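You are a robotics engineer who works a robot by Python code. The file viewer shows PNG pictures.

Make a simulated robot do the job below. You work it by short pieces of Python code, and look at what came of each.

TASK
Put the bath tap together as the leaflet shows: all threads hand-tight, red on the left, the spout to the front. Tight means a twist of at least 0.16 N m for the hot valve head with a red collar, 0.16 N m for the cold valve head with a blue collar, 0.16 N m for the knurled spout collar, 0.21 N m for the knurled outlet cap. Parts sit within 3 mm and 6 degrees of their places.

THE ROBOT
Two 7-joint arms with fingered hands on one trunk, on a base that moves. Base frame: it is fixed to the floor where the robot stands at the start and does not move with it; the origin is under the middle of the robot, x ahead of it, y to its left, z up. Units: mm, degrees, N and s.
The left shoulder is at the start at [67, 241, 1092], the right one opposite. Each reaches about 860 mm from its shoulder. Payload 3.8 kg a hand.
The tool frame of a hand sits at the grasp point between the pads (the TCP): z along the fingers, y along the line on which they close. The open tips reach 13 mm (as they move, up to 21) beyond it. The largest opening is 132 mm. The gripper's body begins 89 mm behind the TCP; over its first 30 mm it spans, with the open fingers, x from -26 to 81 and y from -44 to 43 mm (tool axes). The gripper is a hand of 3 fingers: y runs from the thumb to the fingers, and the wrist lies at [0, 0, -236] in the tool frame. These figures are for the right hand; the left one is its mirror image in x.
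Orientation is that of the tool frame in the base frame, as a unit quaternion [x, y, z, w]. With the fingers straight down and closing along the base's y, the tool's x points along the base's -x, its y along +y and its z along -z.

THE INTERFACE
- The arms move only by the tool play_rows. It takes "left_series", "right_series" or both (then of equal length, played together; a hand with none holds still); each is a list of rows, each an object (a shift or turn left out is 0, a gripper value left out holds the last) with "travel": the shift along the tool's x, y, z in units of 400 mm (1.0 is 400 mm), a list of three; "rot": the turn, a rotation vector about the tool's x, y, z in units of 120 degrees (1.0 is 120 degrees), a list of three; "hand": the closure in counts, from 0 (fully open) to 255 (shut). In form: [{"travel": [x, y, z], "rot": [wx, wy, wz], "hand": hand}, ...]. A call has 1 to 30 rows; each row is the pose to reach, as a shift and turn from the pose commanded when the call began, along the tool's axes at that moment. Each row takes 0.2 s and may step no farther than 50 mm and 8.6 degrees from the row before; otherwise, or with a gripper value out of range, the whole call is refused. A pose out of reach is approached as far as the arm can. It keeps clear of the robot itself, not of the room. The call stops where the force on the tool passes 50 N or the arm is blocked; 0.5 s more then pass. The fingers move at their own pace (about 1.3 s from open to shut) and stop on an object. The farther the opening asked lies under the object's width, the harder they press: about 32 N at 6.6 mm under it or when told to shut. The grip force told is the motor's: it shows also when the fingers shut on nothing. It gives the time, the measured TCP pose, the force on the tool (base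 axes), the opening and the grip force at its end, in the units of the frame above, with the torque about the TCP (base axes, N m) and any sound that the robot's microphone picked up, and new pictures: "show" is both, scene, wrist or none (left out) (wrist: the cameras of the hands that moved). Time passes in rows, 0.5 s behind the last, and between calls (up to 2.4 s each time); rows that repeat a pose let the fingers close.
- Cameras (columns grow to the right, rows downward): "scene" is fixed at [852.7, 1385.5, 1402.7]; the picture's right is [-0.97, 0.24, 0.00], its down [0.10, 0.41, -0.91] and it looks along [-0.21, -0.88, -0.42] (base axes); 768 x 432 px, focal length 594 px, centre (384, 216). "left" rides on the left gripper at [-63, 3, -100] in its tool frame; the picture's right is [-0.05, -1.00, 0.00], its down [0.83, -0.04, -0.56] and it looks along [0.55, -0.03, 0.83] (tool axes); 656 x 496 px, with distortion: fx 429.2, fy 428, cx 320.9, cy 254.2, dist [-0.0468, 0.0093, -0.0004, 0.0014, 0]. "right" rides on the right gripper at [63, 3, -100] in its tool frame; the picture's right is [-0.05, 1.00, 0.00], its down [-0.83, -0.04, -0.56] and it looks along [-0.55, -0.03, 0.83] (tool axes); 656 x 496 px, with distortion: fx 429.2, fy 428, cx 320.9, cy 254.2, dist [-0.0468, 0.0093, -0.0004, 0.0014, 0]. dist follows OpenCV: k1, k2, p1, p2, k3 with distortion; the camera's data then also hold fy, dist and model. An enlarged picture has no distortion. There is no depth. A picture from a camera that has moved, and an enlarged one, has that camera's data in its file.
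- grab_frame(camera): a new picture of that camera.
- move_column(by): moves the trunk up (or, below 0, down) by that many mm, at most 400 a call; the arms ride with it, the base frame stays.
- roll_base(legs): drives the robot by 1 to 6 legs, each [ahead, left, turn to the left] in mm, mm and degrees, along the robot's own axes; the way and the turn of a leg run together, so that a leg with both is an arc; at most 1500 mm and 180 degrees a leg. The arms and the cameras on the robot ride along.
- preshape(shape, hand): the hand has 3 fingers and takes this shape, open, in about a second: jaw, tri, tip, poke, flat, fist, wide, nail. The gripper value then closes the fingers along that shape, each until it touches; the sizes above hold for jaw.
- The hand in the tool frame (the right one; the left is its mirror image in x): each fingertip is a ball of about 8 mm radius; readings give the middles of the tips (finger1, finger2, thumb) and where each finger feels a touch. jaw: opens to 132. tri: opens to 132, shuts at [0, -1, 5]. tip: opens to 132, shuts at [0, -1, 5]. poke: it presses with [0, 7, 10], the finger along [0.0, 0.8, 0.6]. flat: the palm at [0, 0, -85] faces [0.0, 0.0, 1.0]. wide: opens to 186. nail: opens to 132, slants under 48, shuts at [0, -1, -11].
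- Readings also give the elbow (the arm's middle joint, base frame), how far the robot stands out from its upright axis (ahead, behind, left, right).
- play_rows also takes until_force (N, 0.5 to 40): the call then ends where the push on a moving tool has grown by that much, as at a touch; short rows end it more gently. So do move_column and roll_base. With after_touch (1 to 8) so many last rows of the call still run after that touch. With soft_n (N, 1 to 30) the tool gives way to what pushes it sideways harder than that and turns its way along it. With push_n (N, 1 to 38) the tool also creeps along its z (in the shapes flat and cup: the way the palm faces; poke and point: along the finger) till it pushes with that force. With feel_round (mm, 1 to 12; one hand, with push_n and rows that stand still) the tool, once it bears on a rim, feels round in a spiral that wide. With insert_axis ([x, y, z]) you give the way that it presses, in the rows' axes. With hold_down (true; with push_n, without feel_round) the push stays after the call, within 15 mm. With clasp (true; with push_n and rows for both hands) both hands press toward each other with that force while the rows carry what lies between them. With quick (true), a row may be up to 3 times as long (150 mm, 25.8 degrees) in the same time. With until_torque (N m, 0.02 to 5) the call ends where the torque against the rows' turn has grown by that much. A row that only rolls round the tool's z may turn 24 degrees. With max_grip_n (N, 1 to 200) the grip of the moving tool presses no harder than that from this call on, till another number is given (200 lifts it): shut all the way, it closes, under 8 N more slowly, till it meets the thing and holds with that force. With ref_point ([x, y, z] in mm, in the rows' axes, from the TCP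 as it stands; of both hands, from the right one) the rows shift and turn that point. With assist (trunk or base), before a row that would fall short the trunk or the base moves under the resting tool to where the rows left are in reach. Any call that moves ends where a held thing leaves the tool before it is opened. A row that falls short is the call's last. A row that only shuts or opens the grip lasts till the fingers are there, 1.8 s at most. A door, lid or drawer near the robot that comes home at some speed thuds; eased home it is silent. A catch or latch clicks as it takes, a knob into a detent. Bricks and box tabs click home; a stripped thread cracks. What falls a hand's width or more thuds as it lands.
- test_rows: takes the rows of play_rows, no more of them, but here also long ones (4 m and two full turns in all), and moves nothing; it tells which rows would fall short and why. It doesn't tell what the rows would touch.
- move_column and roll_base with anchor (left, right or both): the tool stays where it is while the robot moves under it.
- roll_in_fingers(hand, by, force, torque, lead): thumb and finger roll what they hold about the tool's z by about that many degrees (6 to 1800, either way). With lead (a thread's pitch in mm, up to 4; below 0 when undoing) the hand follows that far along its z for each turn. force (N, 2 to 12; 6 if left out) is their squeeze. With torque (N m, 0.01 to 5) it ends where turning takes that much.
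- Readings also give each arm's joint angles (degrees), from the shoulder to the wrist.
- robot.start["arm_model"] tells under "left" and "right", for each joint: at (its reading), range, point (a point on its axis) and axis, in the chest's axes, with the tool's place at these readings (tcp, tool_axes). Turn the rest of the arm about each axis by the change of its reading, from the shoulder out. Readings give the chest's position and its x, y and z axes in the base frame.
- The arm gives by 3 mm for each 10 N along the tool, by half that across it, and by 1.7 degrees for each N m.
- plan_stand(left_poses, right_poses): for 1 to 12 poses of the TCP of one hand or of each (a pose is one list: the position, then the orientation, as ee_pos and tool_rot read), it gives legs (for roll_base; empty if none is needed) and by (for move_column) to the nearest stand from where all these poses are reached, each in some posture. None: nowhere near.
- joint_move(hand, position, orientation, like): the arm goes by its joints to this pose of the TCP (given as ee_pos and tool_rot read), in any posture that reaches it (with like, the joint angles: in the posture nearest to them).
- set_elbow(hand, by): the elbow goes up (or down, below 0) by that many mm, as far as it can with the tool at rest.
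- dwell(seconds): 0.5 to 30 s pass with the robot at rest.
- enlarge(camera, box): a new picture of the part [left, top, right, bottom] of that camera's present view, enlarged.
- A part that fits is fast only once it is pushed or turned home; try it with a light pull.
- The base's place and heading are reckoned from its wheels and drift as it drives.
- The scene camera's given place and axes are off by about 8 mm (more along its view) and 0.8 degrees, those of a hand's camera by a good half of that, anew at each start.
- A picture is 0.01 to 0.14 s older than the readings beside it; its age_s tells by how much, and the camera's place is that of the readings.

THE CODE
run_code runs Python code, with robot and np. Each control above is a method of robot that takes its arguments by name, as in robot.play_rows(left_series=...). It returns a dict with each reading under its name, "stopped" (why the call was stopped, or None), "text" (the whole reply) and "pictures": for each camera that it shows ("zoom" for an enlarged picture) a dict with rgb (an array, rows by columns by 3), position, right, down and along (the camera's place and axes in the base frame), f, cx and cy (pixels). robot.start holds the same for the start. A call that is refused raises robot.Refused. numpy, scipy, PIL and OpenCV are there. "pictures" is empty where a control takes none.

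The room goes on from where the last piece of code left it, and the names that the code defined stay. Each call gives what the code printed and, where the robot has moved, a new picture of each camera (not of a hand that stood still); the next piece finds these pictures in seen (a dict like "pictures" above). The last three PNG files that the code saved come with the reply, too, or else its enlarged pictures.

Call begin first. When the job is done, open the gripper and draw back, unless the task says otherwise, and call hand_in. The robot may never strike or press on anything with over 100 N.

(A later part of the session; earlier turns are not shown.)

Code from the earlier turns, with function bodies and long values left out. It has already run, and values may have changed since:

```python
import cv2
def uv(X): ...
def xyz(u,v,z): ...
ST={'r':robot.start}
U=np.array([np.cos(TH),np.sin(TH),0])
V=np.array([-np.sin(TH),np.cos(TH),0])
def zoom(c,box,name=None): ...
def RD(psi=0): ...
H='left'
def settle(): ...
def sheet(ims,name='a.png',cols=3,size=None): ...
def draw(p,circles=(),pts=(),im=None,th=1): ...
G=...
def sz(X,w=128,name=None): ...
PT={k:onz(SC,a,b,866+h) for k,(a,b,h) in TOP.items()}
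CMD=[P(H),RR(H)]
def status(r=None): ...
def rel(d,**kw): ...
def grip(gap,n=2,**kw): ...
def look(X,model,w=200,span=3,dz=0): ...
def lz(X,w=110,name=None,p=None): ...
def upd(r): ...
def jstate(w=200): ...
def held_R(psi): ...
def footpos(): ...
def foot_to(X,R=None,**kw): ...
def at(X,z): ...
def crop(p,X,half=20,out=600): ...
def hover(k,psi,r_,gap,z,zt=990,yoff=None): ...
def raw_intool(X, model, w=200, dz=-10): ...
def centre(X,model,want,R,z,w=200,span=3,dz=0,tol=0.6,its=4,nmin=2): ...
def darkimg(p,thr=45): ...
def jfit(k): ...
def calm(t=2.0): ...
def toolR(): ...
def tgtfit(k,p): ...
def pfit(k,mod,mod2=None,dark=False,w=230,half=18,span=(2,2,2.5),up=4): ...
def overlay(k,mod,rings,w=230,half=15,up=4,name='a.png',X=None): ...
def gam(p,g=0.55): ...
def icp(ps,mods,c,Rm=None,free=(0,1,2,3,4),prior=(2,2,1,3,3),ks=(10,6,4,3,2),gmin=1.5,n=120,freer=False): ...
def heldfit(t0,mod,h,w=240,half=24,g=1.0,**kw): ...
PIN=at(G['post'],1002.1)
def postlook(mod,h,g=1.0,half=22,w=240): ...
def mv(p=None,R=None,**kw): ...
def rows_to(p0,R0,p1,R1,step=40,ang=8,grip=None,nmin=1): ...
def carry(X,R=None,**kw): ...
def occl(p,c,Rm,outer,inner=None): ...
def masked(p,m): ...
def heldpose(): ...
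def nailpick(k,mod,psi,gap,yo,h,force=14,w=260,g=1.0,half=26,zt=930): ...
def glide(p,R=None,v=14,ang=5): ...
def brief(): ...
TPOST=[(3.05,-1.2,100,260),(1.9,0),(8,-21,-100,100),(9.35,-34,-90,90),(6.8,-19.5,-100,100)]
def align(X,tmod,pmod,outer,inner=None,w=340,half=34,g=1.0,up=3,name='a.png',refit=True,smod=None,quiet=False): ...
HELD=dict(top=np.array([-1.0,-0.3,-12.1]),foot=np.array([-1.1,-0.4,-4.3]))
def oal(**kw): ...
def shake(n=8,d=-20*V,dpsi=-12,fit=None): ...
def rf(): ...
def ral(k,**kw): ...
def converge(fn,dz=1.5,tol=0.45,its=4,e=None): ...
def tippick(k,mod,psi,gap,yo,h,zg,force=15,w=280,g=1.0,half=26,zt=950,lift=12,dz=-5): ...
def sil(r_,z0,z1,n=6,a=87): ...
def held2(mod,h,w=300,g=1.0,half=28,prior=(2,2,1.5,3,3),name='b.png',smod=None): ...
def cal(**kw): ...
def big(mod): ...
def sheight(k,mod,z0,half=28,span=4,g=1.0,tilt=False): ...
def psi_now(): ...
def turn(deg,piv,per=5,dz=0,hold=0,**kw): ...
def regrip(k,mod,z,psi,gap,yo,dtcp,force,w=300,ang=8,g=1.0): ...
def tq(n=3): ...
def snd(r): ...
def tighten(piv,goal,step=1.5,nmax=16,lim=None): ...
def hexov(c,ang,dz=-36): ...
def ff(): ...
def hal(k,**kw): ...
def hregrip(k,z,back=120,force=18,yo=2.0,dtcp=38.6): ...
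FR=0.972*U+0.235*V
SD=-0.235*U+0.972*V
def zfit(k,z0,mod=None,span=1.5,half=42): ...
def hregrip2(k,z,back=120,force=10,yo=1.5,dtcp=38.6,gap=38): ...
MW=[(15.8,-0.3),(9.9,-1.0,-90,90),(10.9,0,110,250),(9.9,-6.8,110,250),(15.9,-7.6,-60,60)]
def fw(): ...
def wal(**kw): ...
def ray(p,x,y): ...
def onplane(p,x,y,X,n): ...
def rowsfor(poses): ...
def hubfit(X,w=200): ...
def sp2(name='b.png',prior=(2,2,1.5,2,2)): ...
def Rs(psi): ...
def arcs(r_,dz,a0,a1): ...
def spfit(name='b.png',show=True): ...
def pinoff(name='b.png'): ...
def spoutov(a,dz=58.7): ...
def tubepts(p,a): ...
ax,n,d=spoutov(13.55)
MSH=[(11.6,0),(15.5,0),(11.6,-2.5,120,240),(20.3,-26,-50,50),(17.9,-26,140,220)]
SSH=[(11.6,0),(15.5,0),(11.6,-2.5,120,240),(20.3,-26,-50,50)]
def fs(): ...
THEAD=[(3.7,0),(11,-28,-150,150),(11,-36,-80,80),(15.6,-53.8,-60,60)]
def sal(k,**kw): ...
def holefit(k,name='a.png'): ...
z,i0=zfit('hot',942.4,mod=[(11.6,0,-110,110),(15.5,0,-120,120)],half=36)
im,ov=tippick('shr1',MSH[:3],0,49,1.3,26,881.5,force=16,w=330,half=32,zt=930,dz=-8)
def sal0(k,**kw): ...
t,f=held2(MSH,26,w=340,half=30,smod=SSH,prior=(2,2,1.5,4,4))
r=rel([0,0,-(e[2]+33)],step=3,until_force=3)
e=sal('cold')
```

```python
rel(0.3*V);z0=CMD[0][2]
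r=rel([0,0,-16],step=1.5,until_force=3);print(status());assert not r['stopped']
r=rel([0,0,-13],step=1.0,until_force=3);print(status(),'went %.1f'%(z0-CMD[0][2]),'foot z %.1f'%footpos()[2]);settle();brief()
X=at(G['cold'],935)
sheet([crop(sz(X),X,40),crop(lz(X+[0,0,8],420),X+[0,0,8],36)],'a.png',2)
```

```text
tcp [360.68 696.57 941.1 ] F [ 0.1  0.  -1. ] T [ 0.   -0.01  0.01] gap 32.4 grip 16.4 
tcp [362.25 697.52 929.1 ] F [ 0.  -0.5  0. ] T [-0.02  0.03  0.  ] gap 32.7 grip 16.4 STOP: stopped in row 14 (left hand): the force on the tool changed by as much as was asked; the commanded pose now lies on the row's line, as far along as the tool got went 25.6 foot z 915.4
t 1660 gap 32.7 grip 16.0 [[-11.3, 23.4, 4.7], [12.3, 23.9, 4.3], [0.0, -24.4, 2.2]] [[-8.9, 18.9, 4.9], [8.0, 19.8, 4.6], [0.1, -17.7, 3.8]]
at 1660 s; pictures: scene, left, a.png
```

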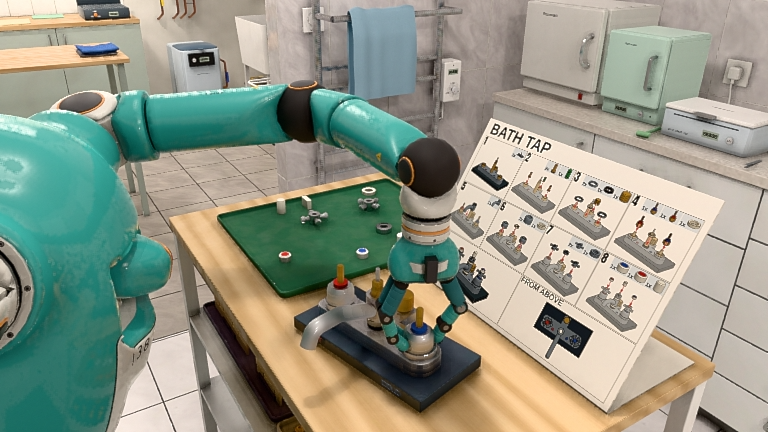

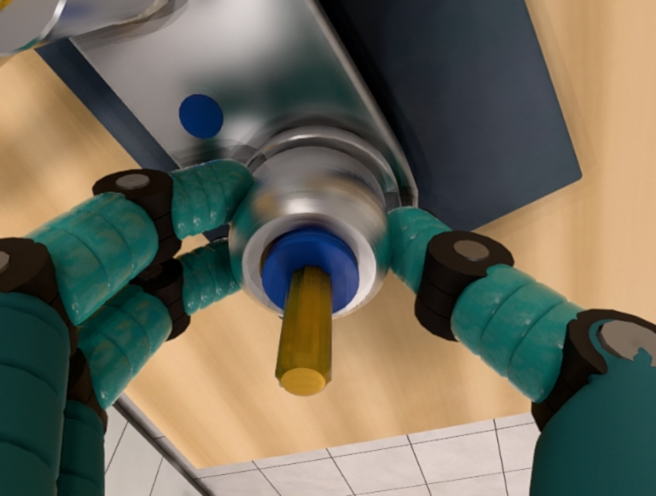

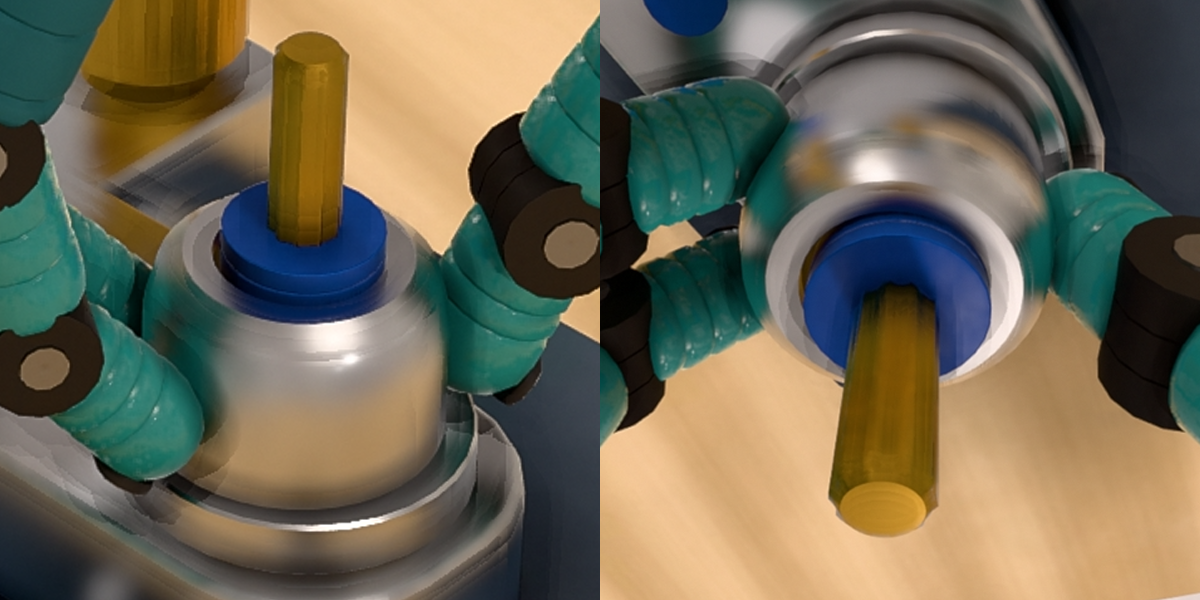

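```python
r=grip(44,3);print(status(),snd(r));calm(0.5)
mv(CMD[0]+[0,0,30],step=4,until_force=3);glide(at(CMD[0],1000),v=14)
glide(at(G['cold']+58*FR,1000),v=20)
glide(CMD[0],RD(13.6),ang=8)
glide(at(G['hot']+58*FR-40*SD,1000),v=25)
glide(xyz(330,400,975),RD(10),v=25)
upd(robot.preshape(shape='nail',hand=H));grip(38,2)
X=at(G['cold'],935);i0=crop(sz(X),X,40)
R=RD(0);print(robot.test_rows(left_series=rowsfor([(at(PT['w1'],930),R),(at(PT['w1'],860),R)]))['text'])
glide(at(PT['w1'],930)-R.apply([0,1.5,0]),R,v=25);calm(1.5)
c,sc,p=look(PT['w1'],MW,260,3);print(uv(c),sc);PT['w1']=c
sheet([i0,draw(crop(p,c,30),[(c+[0,0,m[1]],m[0]) for m in MW])],'a.png',2)
```

```text
tcp [362.16 697.56 929.1 ] F [-0.5 -1.   0.2] T [-0.03  0.02  0.  ] gap 43.4 grip 0.0  []
every row is in reach
left fingertips at the last pose, as now bent (base frame): [[596.0, 117.0, 871.0], [619.0, 125.0, 871.0], [591.0, 173.0, 872.0]]
[ 95.41 114.74 873.5 ] 0.8112828699583153
at 1685 s; pictures: scene, left, a.png
```

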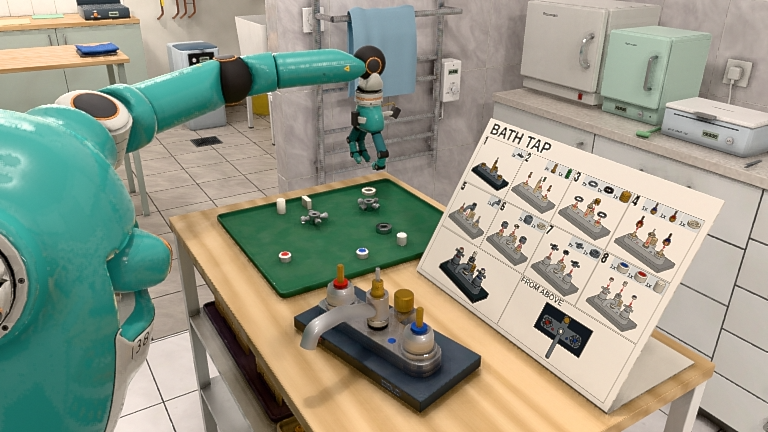

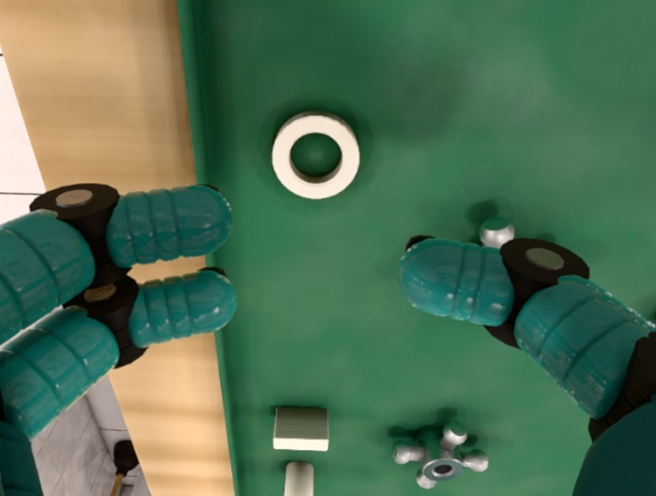

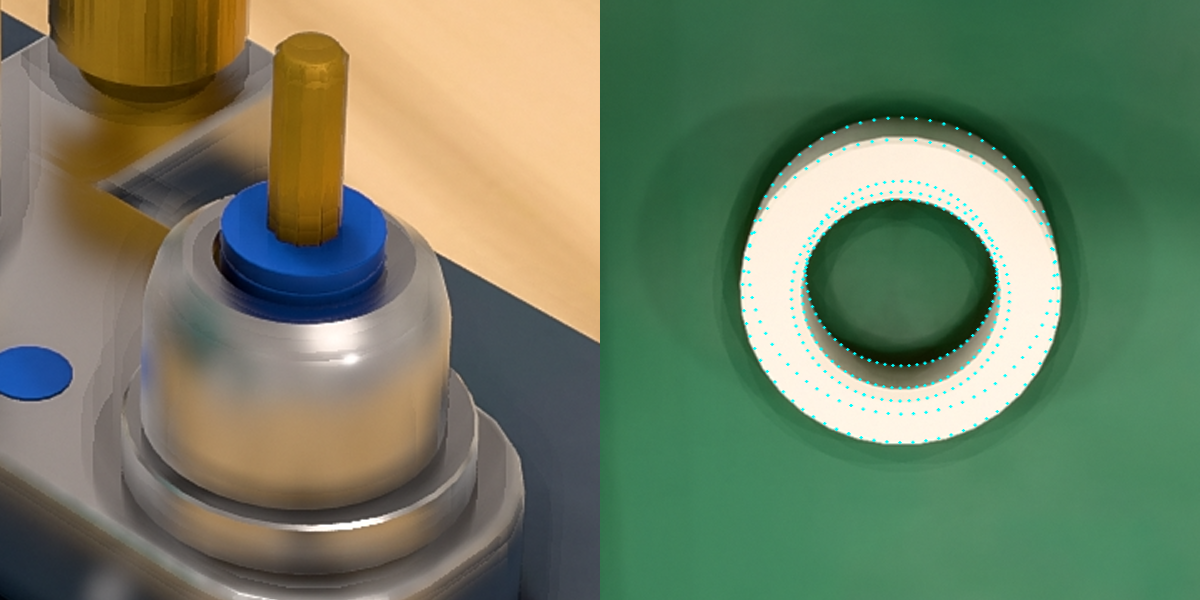

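```python
R=RD(90);print(robot.test_rows(left_series=rowsfor([(at(PT['w1'],930),R),(at(PT['w1'],860),R)]))['text'][:200])
im,ov=nailpick('w1',MW,90,38,1.5,7.8,force=14)
tp,Rm=heldpose()
sheet([im,draw(crop(sz(tp),tp,30),ov)],'a.png',2)
```

```text
every row is in reach
left fingertips at the last pose, as now bent (base frame): [[628.0, 144.0, 870.0], [621.0, 167.0, 870.0], [572.0, 138.0, 871.0]]
 seen [ 95.95 113.59 873.5 ] score 0.81 in tool [-2.06  2.09  7.26]
 seen [ 95.9 114.3 873.5] score 0.77 in tool [0.36 1.81 0.78]
tcp [ 92.53 113.69 862.3 ] F [-0.4 -0.4  0.7] T [ 0.01 -0.03 -0.02] gap 38.4 grip 0.2 STOP: stopped in row 9 (left hand): the force on the tool changed by as much as was asked; the commanded pose now lies on the row's line, as far along as the tool got
tcp [ 92.75 113.72 862.  ] F [ 0.  -0.4  2.6] T [ 0.02 -0.07 -0.02] gap 37.7 grip 0.1  ['left_fingertips: [[-11.3, 26.5, -12.1], [12.0, 26.7, -10.2], [0.4, -28.7, -11.8]]', 'left_touch: [[-11.8, 22.3, -3.6], [11.0, 22.2, -2.6], -]']
tcp [ 95.1  112.85 862.  ] F [0.5 0.1 3.4] T [ 0.   -0.05  0.  ] gap 23.9 grip 14.4  ['left_fingertips: [[-11.9, 18.8, -11.0], [12.3, 18.8, -11.1], [0.7, -22.0, -13.0]]', 'left_touch: [[-8.2, 15.2, -5.5], [8.8, 15.0, -8.6], [1.6, -15.4, -10.4]]']
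tcp [ 93.16 114.01 868.1 ] F [ 0.6 -0.4  0.2] T [-0.01 -0.01  0.03] gap 23.5 grip 14.2  ['left_fingertips: [[-11.8, 18.4, -11.0], [12.3, 18.8, -11.1], [0.7, -22.0, -13.0]]', 'left_touch: [[-8.4, 12.3, -7.3], [8.0, 13.9, -7.7], [1.6, -14.9, -10.8]]']
held top [ -0.25   0.27 -12.29] foot [-0.1   0.19 -4.49] lean 1.2 rms 0.47 found 0.85
at 1699 s; pictures: scene, left, a.png
```

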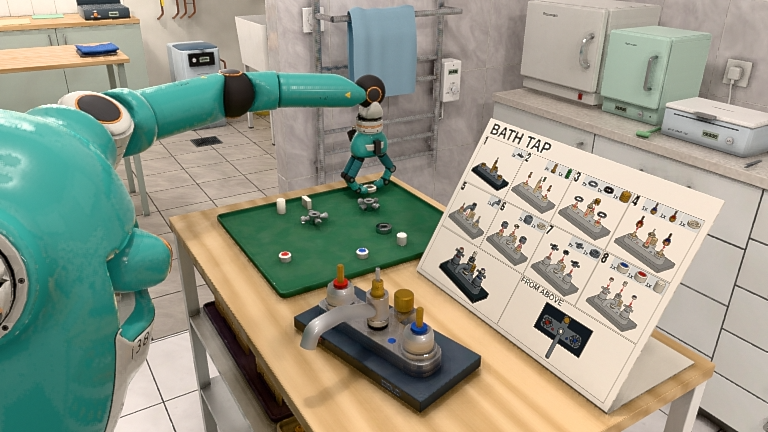

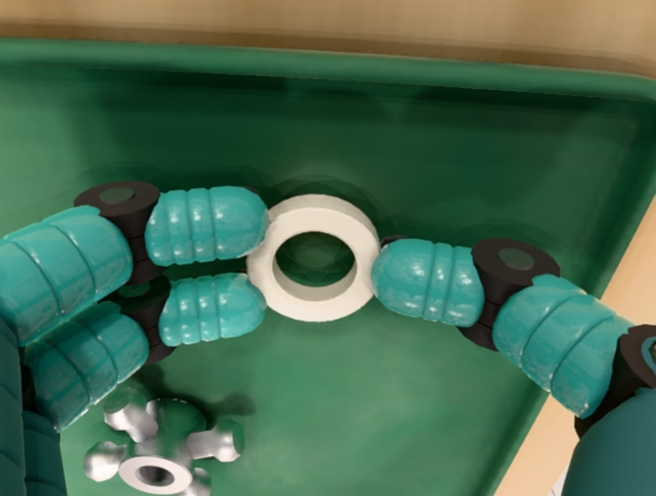

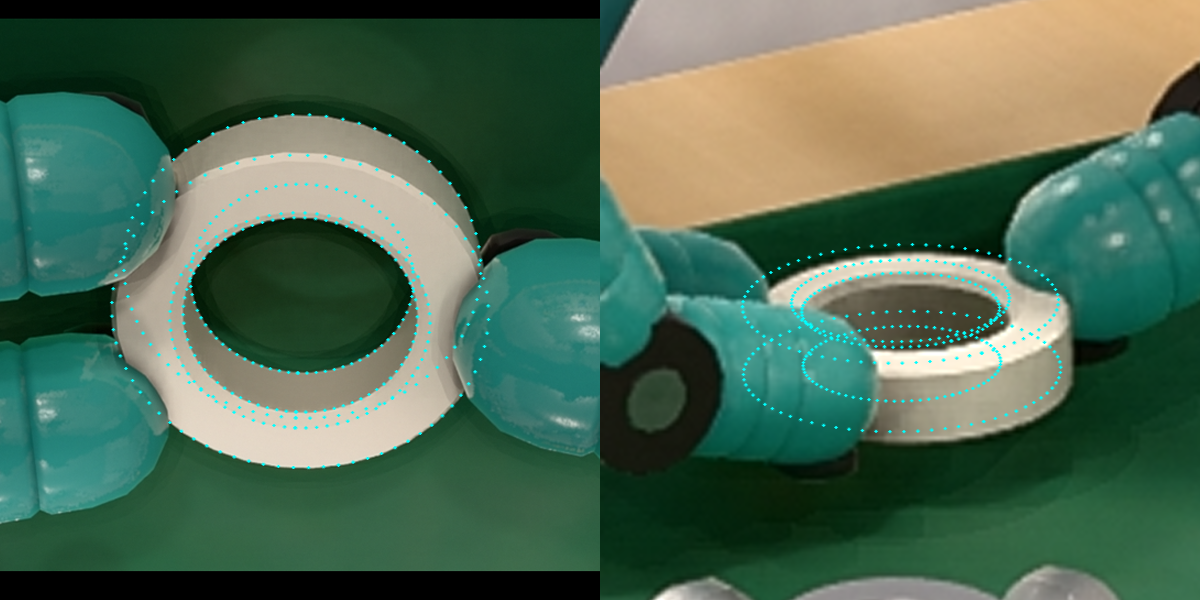

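```python
glide(CMD[0]+[0,0,2],v=6)
shake(8,d=15*V-10*U,dpsi=-12,fit=fw)
carry(at(footpos(),900),v=10);brief()
carry(xyz(150,260,900),RD(40),v=14);brief()
carry(xyz(300,340,900),RD(-5),v=14);brief();fw()
carry(xyz(320,380,878),RD(-15),v=10);brief()
shake(4,d=-25*V,dpsi=10,fit=fw)
top,foot,im,ov=fw();HELD.update(top=top,foot=foot);sheet([im],'a.png',1)
```

```text
t 1701 gap 23.5 grip 9.8 [[-11.8, 18.4, -11.0], [12.3, 18.8, -11.1], [0.6, -21.7, -11.6]] [[-6.5, 13.3, -5.9], [7.3, 13.6, -8.5], [1.2, -16.4, -10.1]]
t 1702 gap 23.5 grip 9.5 [[-11.8, 18.4, -11.0], [12.3, 18.8, -11.1], [0.6, -21.7, -11.6]] [[-7.8, 12.9, -6.4], [8.0, 14.3, -7.9], [1.0, -15.9, -9.3]]
held top [ -0.2   -0.14 -11.66] foot [-0.1   0.14 -3.86] lean 2.2 rms 0.48 found 0.85
t 1703 gap 23.5 grip 9.3 [[-11.8, 18.4, -11.0], [12.3, 18.8, -11.1], [0.6, -21.7, -11.6]] [[-7.6, 13.5, -5.9], [7.6, 13.8, -8.1], [1.1, -15.9, -10.4]]
t 1705 gap 23.5 grip 10.2 [[-11.8, 18.4, -11.0], [12.3, 18.8, -11.1], [0.6, -21.7, -11.6]] [[-7.4, 12.7, -6.3], [7.4, 14.4, -7.9], [1.0, -15.2, -9.9]]
held top [ -0.17  -0.14 -11.58] foot [-0.06  0.14 -3.79] lean 2.2 rms 0.44 found 0.86
t 1706 gap 23.5 grip 10.3 [[-11.8, 18.4, -11.0], [12.3, 18.8, -11.1], [0.6, -21.7, -11.6]] [[-7.3, 13.4, -5.4], [8.2, 14.0, -7.3], [1.1, -15.6, -10.2]]
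t 1707 gap 23.5 grip 9.7 [[-11.8, 18.4, -11.0], [12.3, 18.8, -11.1], [0.6, -21.7, -11.6]] [[-7.1, 12.9, -6.6], [7.9, 13.5, -7.5], [0.8, -16.9, -9.7]]
held top [ -0.19  -0.14 -11.6 ] foot [-0.09  0.15 -3.8 ] lean 2.2 rms 0.47 found 0.86
t 1708 gap 23.7 grip 9.6 [[-11.7, 18.8, -10.6], [12.0, 19.5, -10.6], [0.6, -21.7, -11.6]] [[-7.7, 13.9, -7.1], [7.7, 13.9, -10.9], [1.1, -15.2, -10.9]]
t 1710 gap 23.7 grip 9.6 [[-11.7, 18.8, -10.6], [12.0, 19.5, -10.6], [0.6, -21.7, -11.6]] [[-7.6, 12.9, -8.0], [8.2, 13.5, -9.7], [1.1, -15.2, -11.5]]
held top [ -0.04   0.24 -11.79] foot [-0.11  0.32 -3.99] lean 0.8 rms 0.47 found 0.86
t 1711 gap 23.7 grip 9.5 [[-11.7, 18.8, -10.6], [12.0, 19.5, -10.6], [0.6, -21.7, -11.6]] [[-7.6, 12.9, -6.8], [8.2, 14.1, -9.7], [1.3, -15.2, -10.6]]
t 1715 gap 23.3 grip 9.6 [[-12.0, 17.4, -10.7], [11.4, 19.2, -10.9], [0.6, -21.7, -11.6]] [[-8.8, 12.8, -6.8], [7.5, 14.3, -8.9], [1.1, -16.3, -11.2]]
t 1719 gap 23.2 grip 9.6 [[-12.0, 17.4, -10.7], [11.4, 19.2, -10.9], [0.2, -22.2, -11.2]] [[-6.2, 13.4, -6.2], [7.1, 14.7, -6.9], [0.9, -16.2, -9.7]]
held top [ -0.05  -0.65 -11.28] foot [ 0.   -0.15 -3.49] lean 3.7 rms 0.46 found 0.86
t 1721 gap 23.6 grip 9.7 [[-12.0, 17.4, -10.7], [11.4, 19.2, -10.9], [-0.3, -22.5, -12.3]] [[-7.1, 13.0, -6.4], [8.2, 13.8, -6.9], [0.7, -16.5, -9.9]]
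t 1722 gap 23.3 grip 9.8 [[-12.0, 17.4, -10.7], [11.4, 19.2, -10.9], [-0.3, -22.5, -12.3]] [[-6.6, 13.0, -6.0], [9.0, 14.0, -7.2], [0.4, -15.6, -9.6]]
t 1724 gap 23.3 grip 9.0 [[-12.0, 17.4, -10.7], [11.4, 19.2, -10.9], [-0.3, -22.5, -12.3]] [[-7.3, 12.9, -6.1], [7.4, 14.2, -7.0], [1.0, -16.2, -10.5]]
held top [ -0.03  -0.34 -11.38] foot [ 0.05 -0.01 -3.58] lean 2.5 rms 0.51 found 0.84
t 1725 gap 23.3 grip 9.4 [[-12.0, 17.4, -10.7], [11.4, 19.2, -10.9], [-0.3, -22.5, -12.3]] [[-6.6, 12.6, -6.8], [7.6, 13.9, -7.7], [0.9, -16.5, -9.8]]
t 1726 gap 23.3 grip 10.3 [[-12.0, 17.4, -10.7], [11.4, 19.2, -10.9], [-0.3, -22.5, -12.3]] [[-7.2, 13.3, -5.5], [8.0, 13.8, -7.2], [1.4, -16.5, -9.8]]
held top [ -0.04  -0.35 -11.38] foot [ 0.03 -0.01 -3.59] lean 2.6 rms 0.53 found 0.85
held top [ -0.02  -0.36 -11.33] foot [ 0.06 -0.01 -3.54] lean 2.6 rms 0.49 found 0.85
at 1726 s; pictures: scene, left, a.png
```

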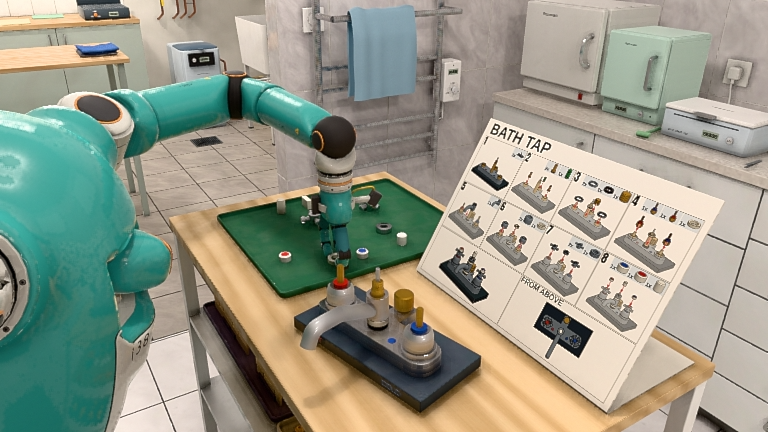

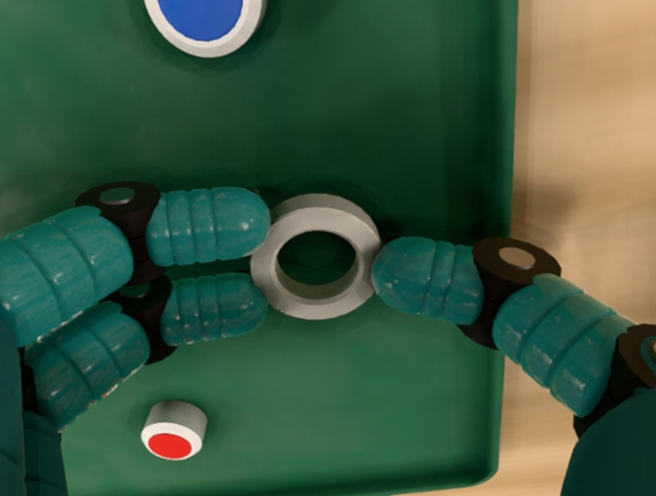

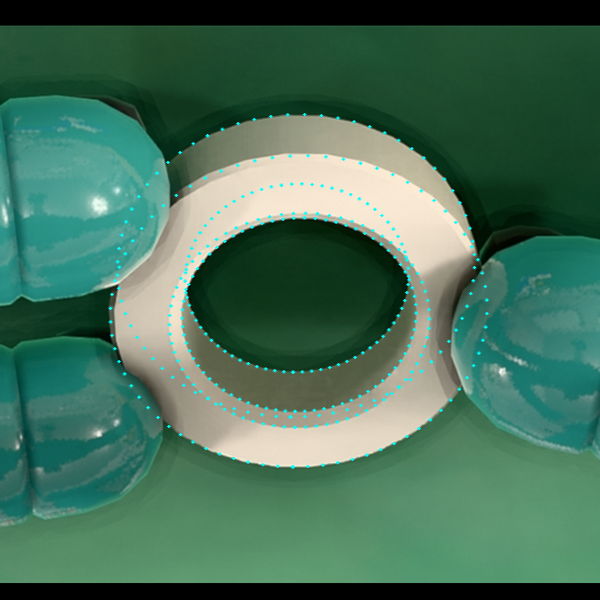

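```python
carry(at(footpos(),905),v=10)
carry(xyz(360,460,985),RD(-15),v=14);brief()
carry(xyz(372,500,1010),RD(-15),v=14);brief()
top,foot,im,ov=fw();HELD.update(top=top,foot=foot)
carry(at(PIN,1009),held_R(-15),v=14);calm(1.5);brief()
e=wal()
rel([-e[0],-e[1],0]);r=rel([0,0,-22],step=2.5,until_force=2.5);print(status());assert not r['stopped'];settle()
t,f=held2(MW,7.8,w=280,half=26,prior=(2,2,2,3,3));HELD.update(top=t,foot=f)
foot_to(at(PIN,986),held_R(-15));settle()
e=converge(wal,dz=-16.5,tol=0.5,its=3);brief()
```

```text
t 1731 gap 23.3 grip 9.5 [[-12.0, 17.4, -10.7], [11.4, 19.2, -10.9], [-0.3, -22.5, -12.3]] [[-7.4, 13.5, -6.3], [8.0, 14.0, -6.4], [1.0, -16.1, -9.6]]
t 1732 gap 22.2 grip 12.0 [[-12.0, 17.4, -10.7], [11.9, 18.8, -10.2], [-0.3, -22.5, -12.3]] [[-7.2, 12.7, -5.7], [8.0, 13.6, -6.4], [2.4, -15.4, -7.0]]
held top [  0.02  -0.01 -10.93] foot [ 0.13  0.08 -3.13] lean 1.1 rms 0.41 found 0.85
t 1737 gap 21.9 grip 13.9 [[-12.0, 17.4, -10.7], [11.9, 18.8, -10.2], [-0.3, -22.5, -12.3]] [[-6.7, 13.2, -5.1], [7.0, 14.0, -6.6], [2.4, -17.0, -8.0]]
 in hand: shift [-0.03 -0.11  0.02] rms 0.42 found 0.82
 hand offset by the target [0.76 0.28 0.  ] rms 0.50 found 0.74
 foot-target: model [-1.68 -0.83  7.2 ] left [-0.93 -0.48  7.19] both [-1.38 -0.4   7.87] rms 0.73 found 0.67
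tcp [381.39 622.64 983.4 ] F [-0.4  0.3  0.3] T [ 0.01 -0.03  0.  ] gap 21.5 grip 14.4 
held2 top [  0.01  -0.65 -10.49] foot [ 0.11 -0.18 -2.7 ] world lean [1.   2.74] rms 0.58 found 0.72
 in hand: shift [-0.01 -0.03  0.03] rms 0.41 found 0.82
 hand offset by the target [0.5  0.36 0.  ] rms 0.53 found 0.23
 foot-target: model [  0.32   0.41 -15.76] left [  0.81   0.8  -15.79] both [  0.8    0.8  -15.77] rms 0.55 found 0.63
 in hand: shift [-0.01 -0.03  0.02] rms 0.44 found 0.84
 hand offset by the target [-0.31 -0.05  0.  ] rms 0.54 found 0.12
 foot-target: model [ -0.22  -0.11 -16.52] left [ -0.54  -0.13 -16.54] both [ -0.81  -0.1  -16.14] rms 0.61 found 0.72
 in hand: shift [ 0.07 -0.02  0.14] rms 0.43 found 0.83
 hand offset by the target [ 1.29 -0.35  0.  ] rms 0.44 found 0.21
 foot-target: model [  0.59  -0.35 -17.04] left [  1.95  -0.68 -17.18] both [  1.48  -0.6  -16.51] rms 0.75 found 0.73
 in hand: shift [ 0.04 -0.05  0.12] rms 0.45 found 0.82
 hand offset by the target [-1.2   0.51  0.  ] rms 0.75 found 0.21
 foot-target: model [ -1.03   0.29 -17.28] left [ -2.18   0.84 -17.39] both [ -2.17   0.83 -17.41] rms 0.64 found 0.72
t 1745 gap 21.5 grip 14.1 [[-12.0, 17.4, -10.7], [12.0, 19.4, -11.2], [0.5, -22.4, -10.9]] [[-6.8, 13.0, -4.7], [6.8, 14.3, -4.6], [0.7, -16.4, -8.6]]
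at 1745 s; pictures: scene, left, b.png, a.png
```

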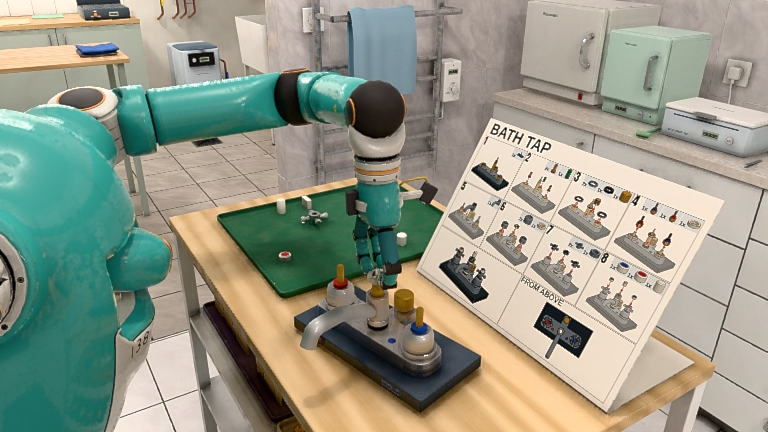

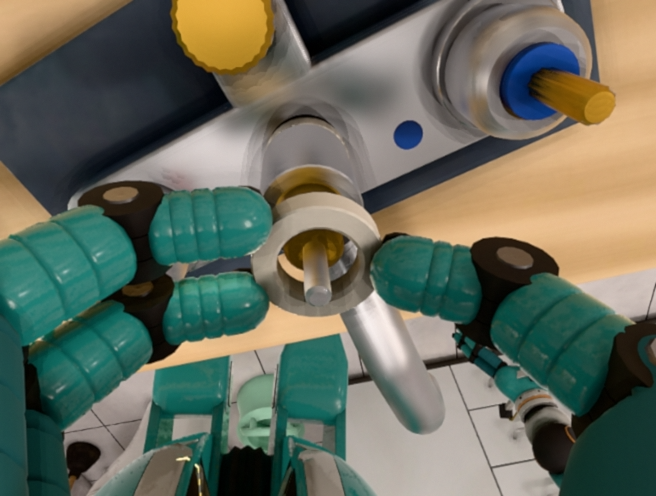

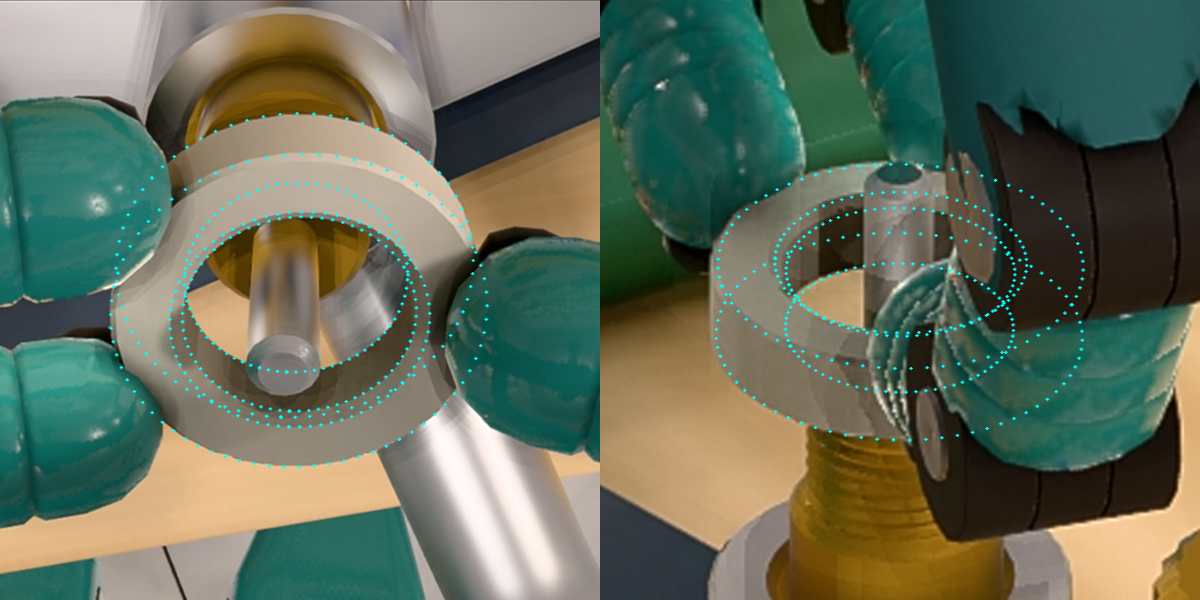

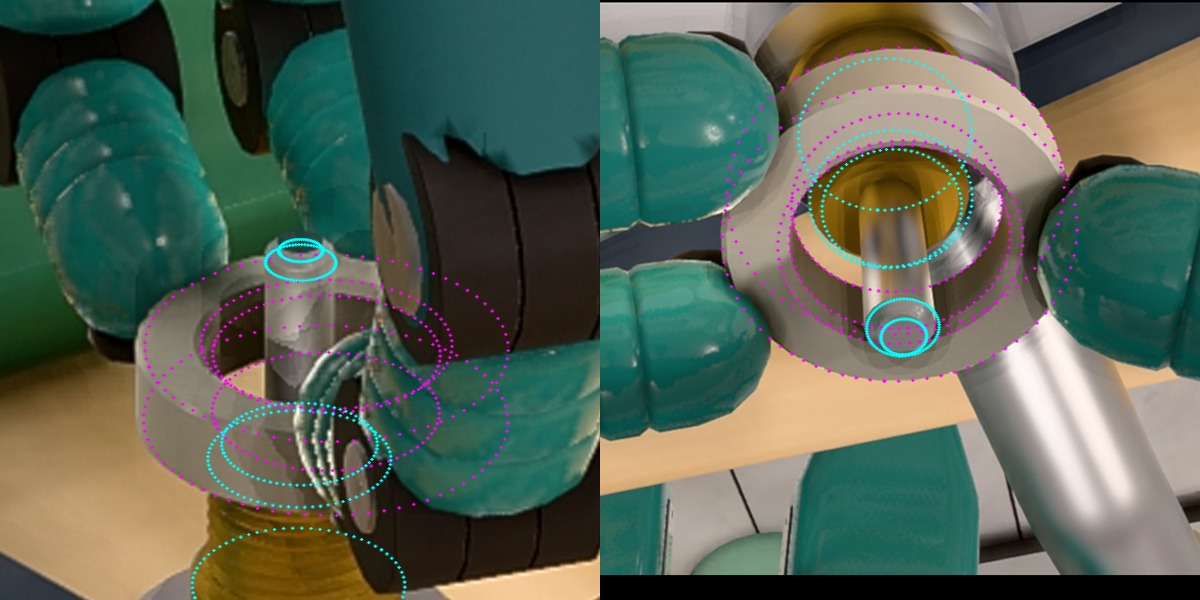

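```python
rel(1.2*U-0.45*V);settle();e=wal(quiet=True)
for i in range(2):
    if np.linalg.norm(e[:2])<0.8: break
    rel([-0.5*e[0],-0.5*e[1],0]);settle();e=wal(quiet=True)
r=rel([0,0,-13.5],step=1.5,until_force=2.5);print(status());settle()
def wal2(**kw): return align(PIN,TPOST,MW,[(15.9,0),(15.9,-7.8)],[(9.9,-1),(9.9,-6.8)],w=340,half=30,up=-18,**kw)
e=wal2();brief()
```

```text
foot-target: model [  0.04  -0.16 -17.19] left [  1.22  -0.24 -17.22] both [  1.24  -0.24 -17.25] rms 0.58 found 0.70
 foot-target: model [ -0.56  -0.06 -17.13] left [ -2.33   0.31 -17.19] both [ -2.26   0.3  -17.3 ] rms 0.64 found 0.69
 foot-target: model [  0.5   -0.41 -17.1 ] left [  0.25  -0.4  -17.25] both [ -0.22  -0.37 -16.57] rms 0.74 found 0.73
tcp [380.92 621.85 968.9 ] F [ 0.1 -0.6  0.4] T [-0.04 -0.02  0.01] gap 21.5 grip 14.2 
 in hand: shift [ 0.33 -0.12  0.79] rms 0.52 found 0.79
 hand offset by the target [-0.33  0.22  0.  ] rms 0.64 found 0.71
 foot-target: model [  0.45  -0.32 -30.61] left [  0.65  -0.07 -31.39] both [  0.3   -0.11 -30.78] rms 0.68 found 0.72
t 1751 gap 21.5 grip 13.5 [[-12.0, 17.4, -10.7], [12.0, 19.4, -11.2], [0.5, -22.4, -10.9]] [[-7.3, 12.9, -5.5], [6.6, 13.6, -5.1], [0.8, -16.7, -8.2]]
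at 1751 s; pictures: scene, left, a.png
```

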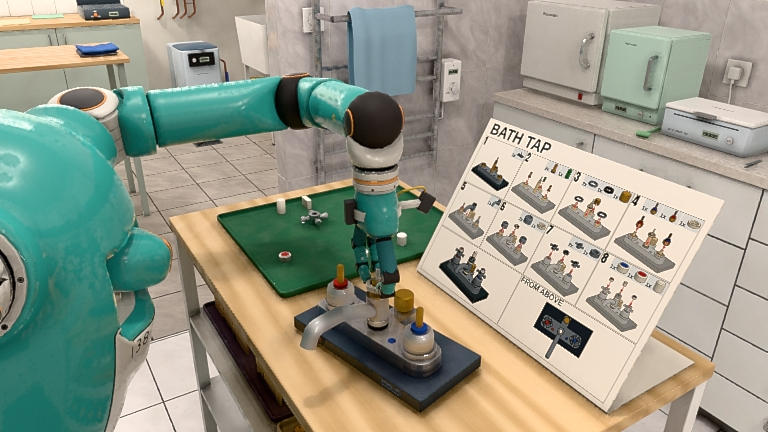

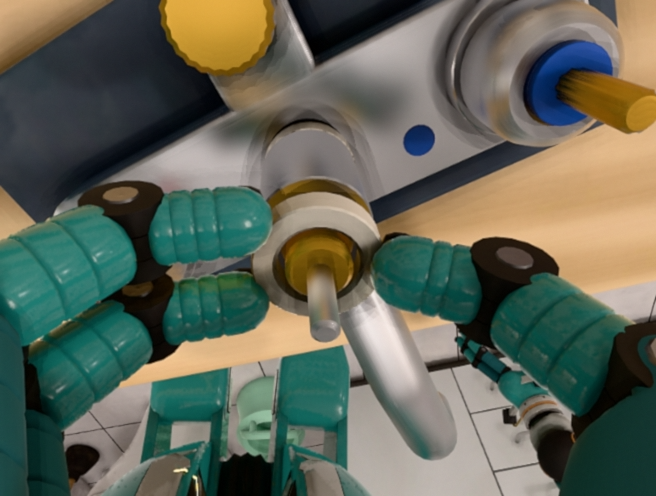

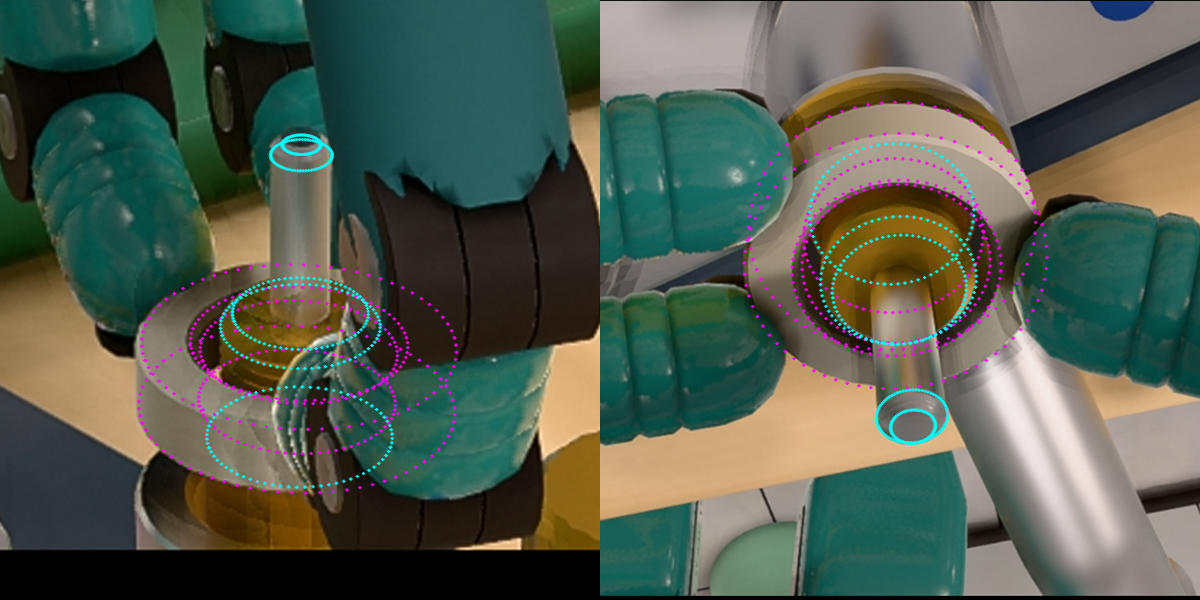

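```python
z0=CMD[0][2]
r=rel([0,0,-12],step=1.0,until_force=2.5);print(status(),'went %.1f'%(z0-CMD[0][2]),'foot z %.1f'%footpos()[2]);settle();brief()
X=at(G['post'],968);i0=crop(sz(X),X,30)
if footpos()[2]<965:
    r=grip(33,3);print(status(),snd(r));calm(0.5)
    mv(CMD[0]+[0,0,20],step=4,until_force=3);glide(at(CMD[0],1014),v=14)
    glide(xyz(365,470,1000),v=25)
    upd(robot.preshape(shape='tip',hand=H));grip(50,2)
ps=crop(sz(ax[2] if isinstance(ax,list) else spoutov(13.55)[0][2]),spoutov(13.55)[0][2],45)
sheet([i0,crop(sz(X),X,36),draw(ps,pts=tubepts(ps,13.55))],'a.png',3)
```

```text
tcp [381.29 622.36 959.3 ] F [-1.  -1.4  1.2] T [ 0.   -0.01  0.03] gap 21.5 grip 13.5 STOP: stopped in row 12 (left hand): the force on the tool changed by as much as was asked; the commanded pose now lies on the row's line, as far along as the tool got went 9.5 foot z 962.0
t 1754 gap 21.5 grip 13.5 [[-11.6, 17.8, -9.5], [12.1, 19.5, -10.0], [0.5, -22.4, -10.9]] [[-7.2, 12.5, -3.6], [7.5, 13.3, -6.0], [0.6, -16.2, -8.2]]
tcp [381.74 621.47 959.6 ] F [-0.4 -0.5 -0.2] T [-0.01  0.    0.  ] gap 33.3 grip 0.1  []
at 1764 s; pictures: scene, left, a.png
```

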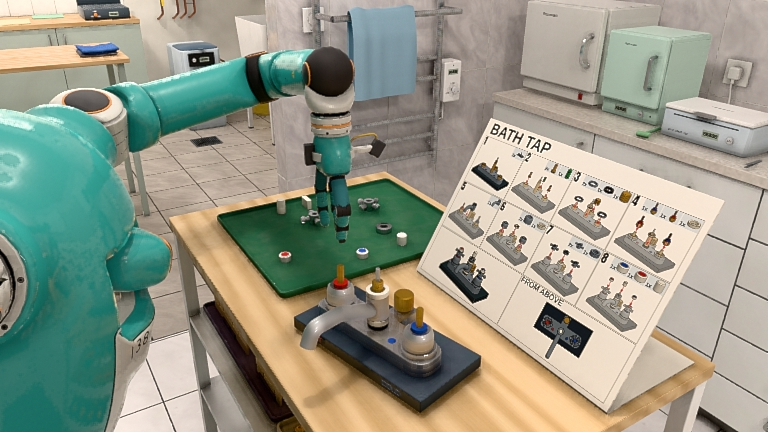

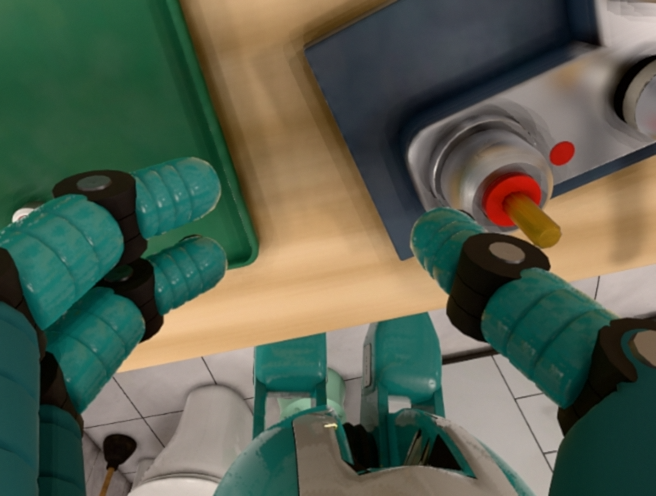

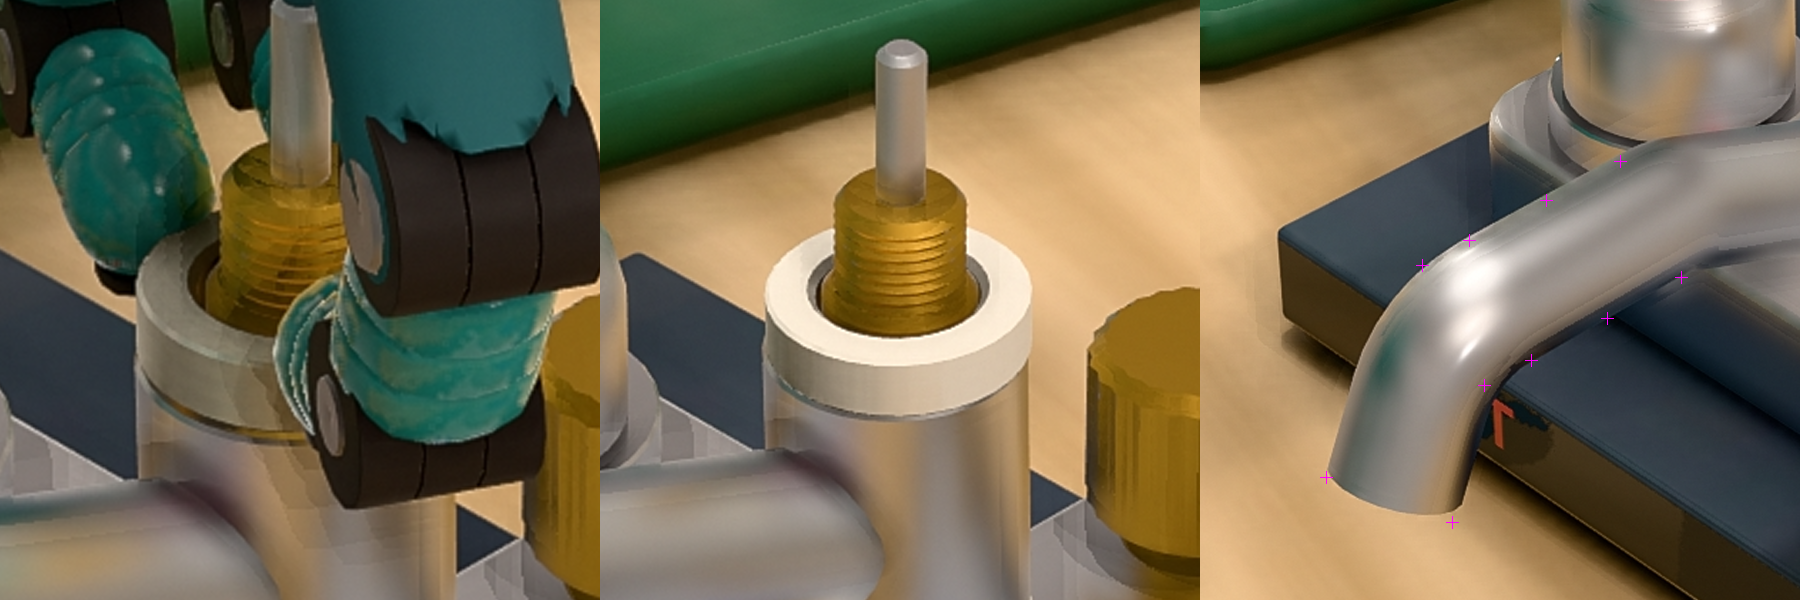

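```python
upd(robot.preshape(shape='nail',hand=H));grip(39,2)
R=RD(0);Xc=PT['collar']
glide(xyz(260,340,950),R,v=25);glide(at(Xc,905)-R.apply([0,1.5,0]),R,v=25);calm(1.5)
p=lz(Xc,220);s_=sz(Xc-[0,0,5],w=40)
lf=zoom('scene',[570,236,610,258.5],None)['rgb'].astype(np.uint8)
sheet([crop(p,Xc-[0,0,3],24),crop(s_,Xc-[0,0,5],24),cv2.resize(lf[:,168:600],(600,600))],'a.png',3)
```

```text
at 1774 s; pictures: scene, left, a.png
```

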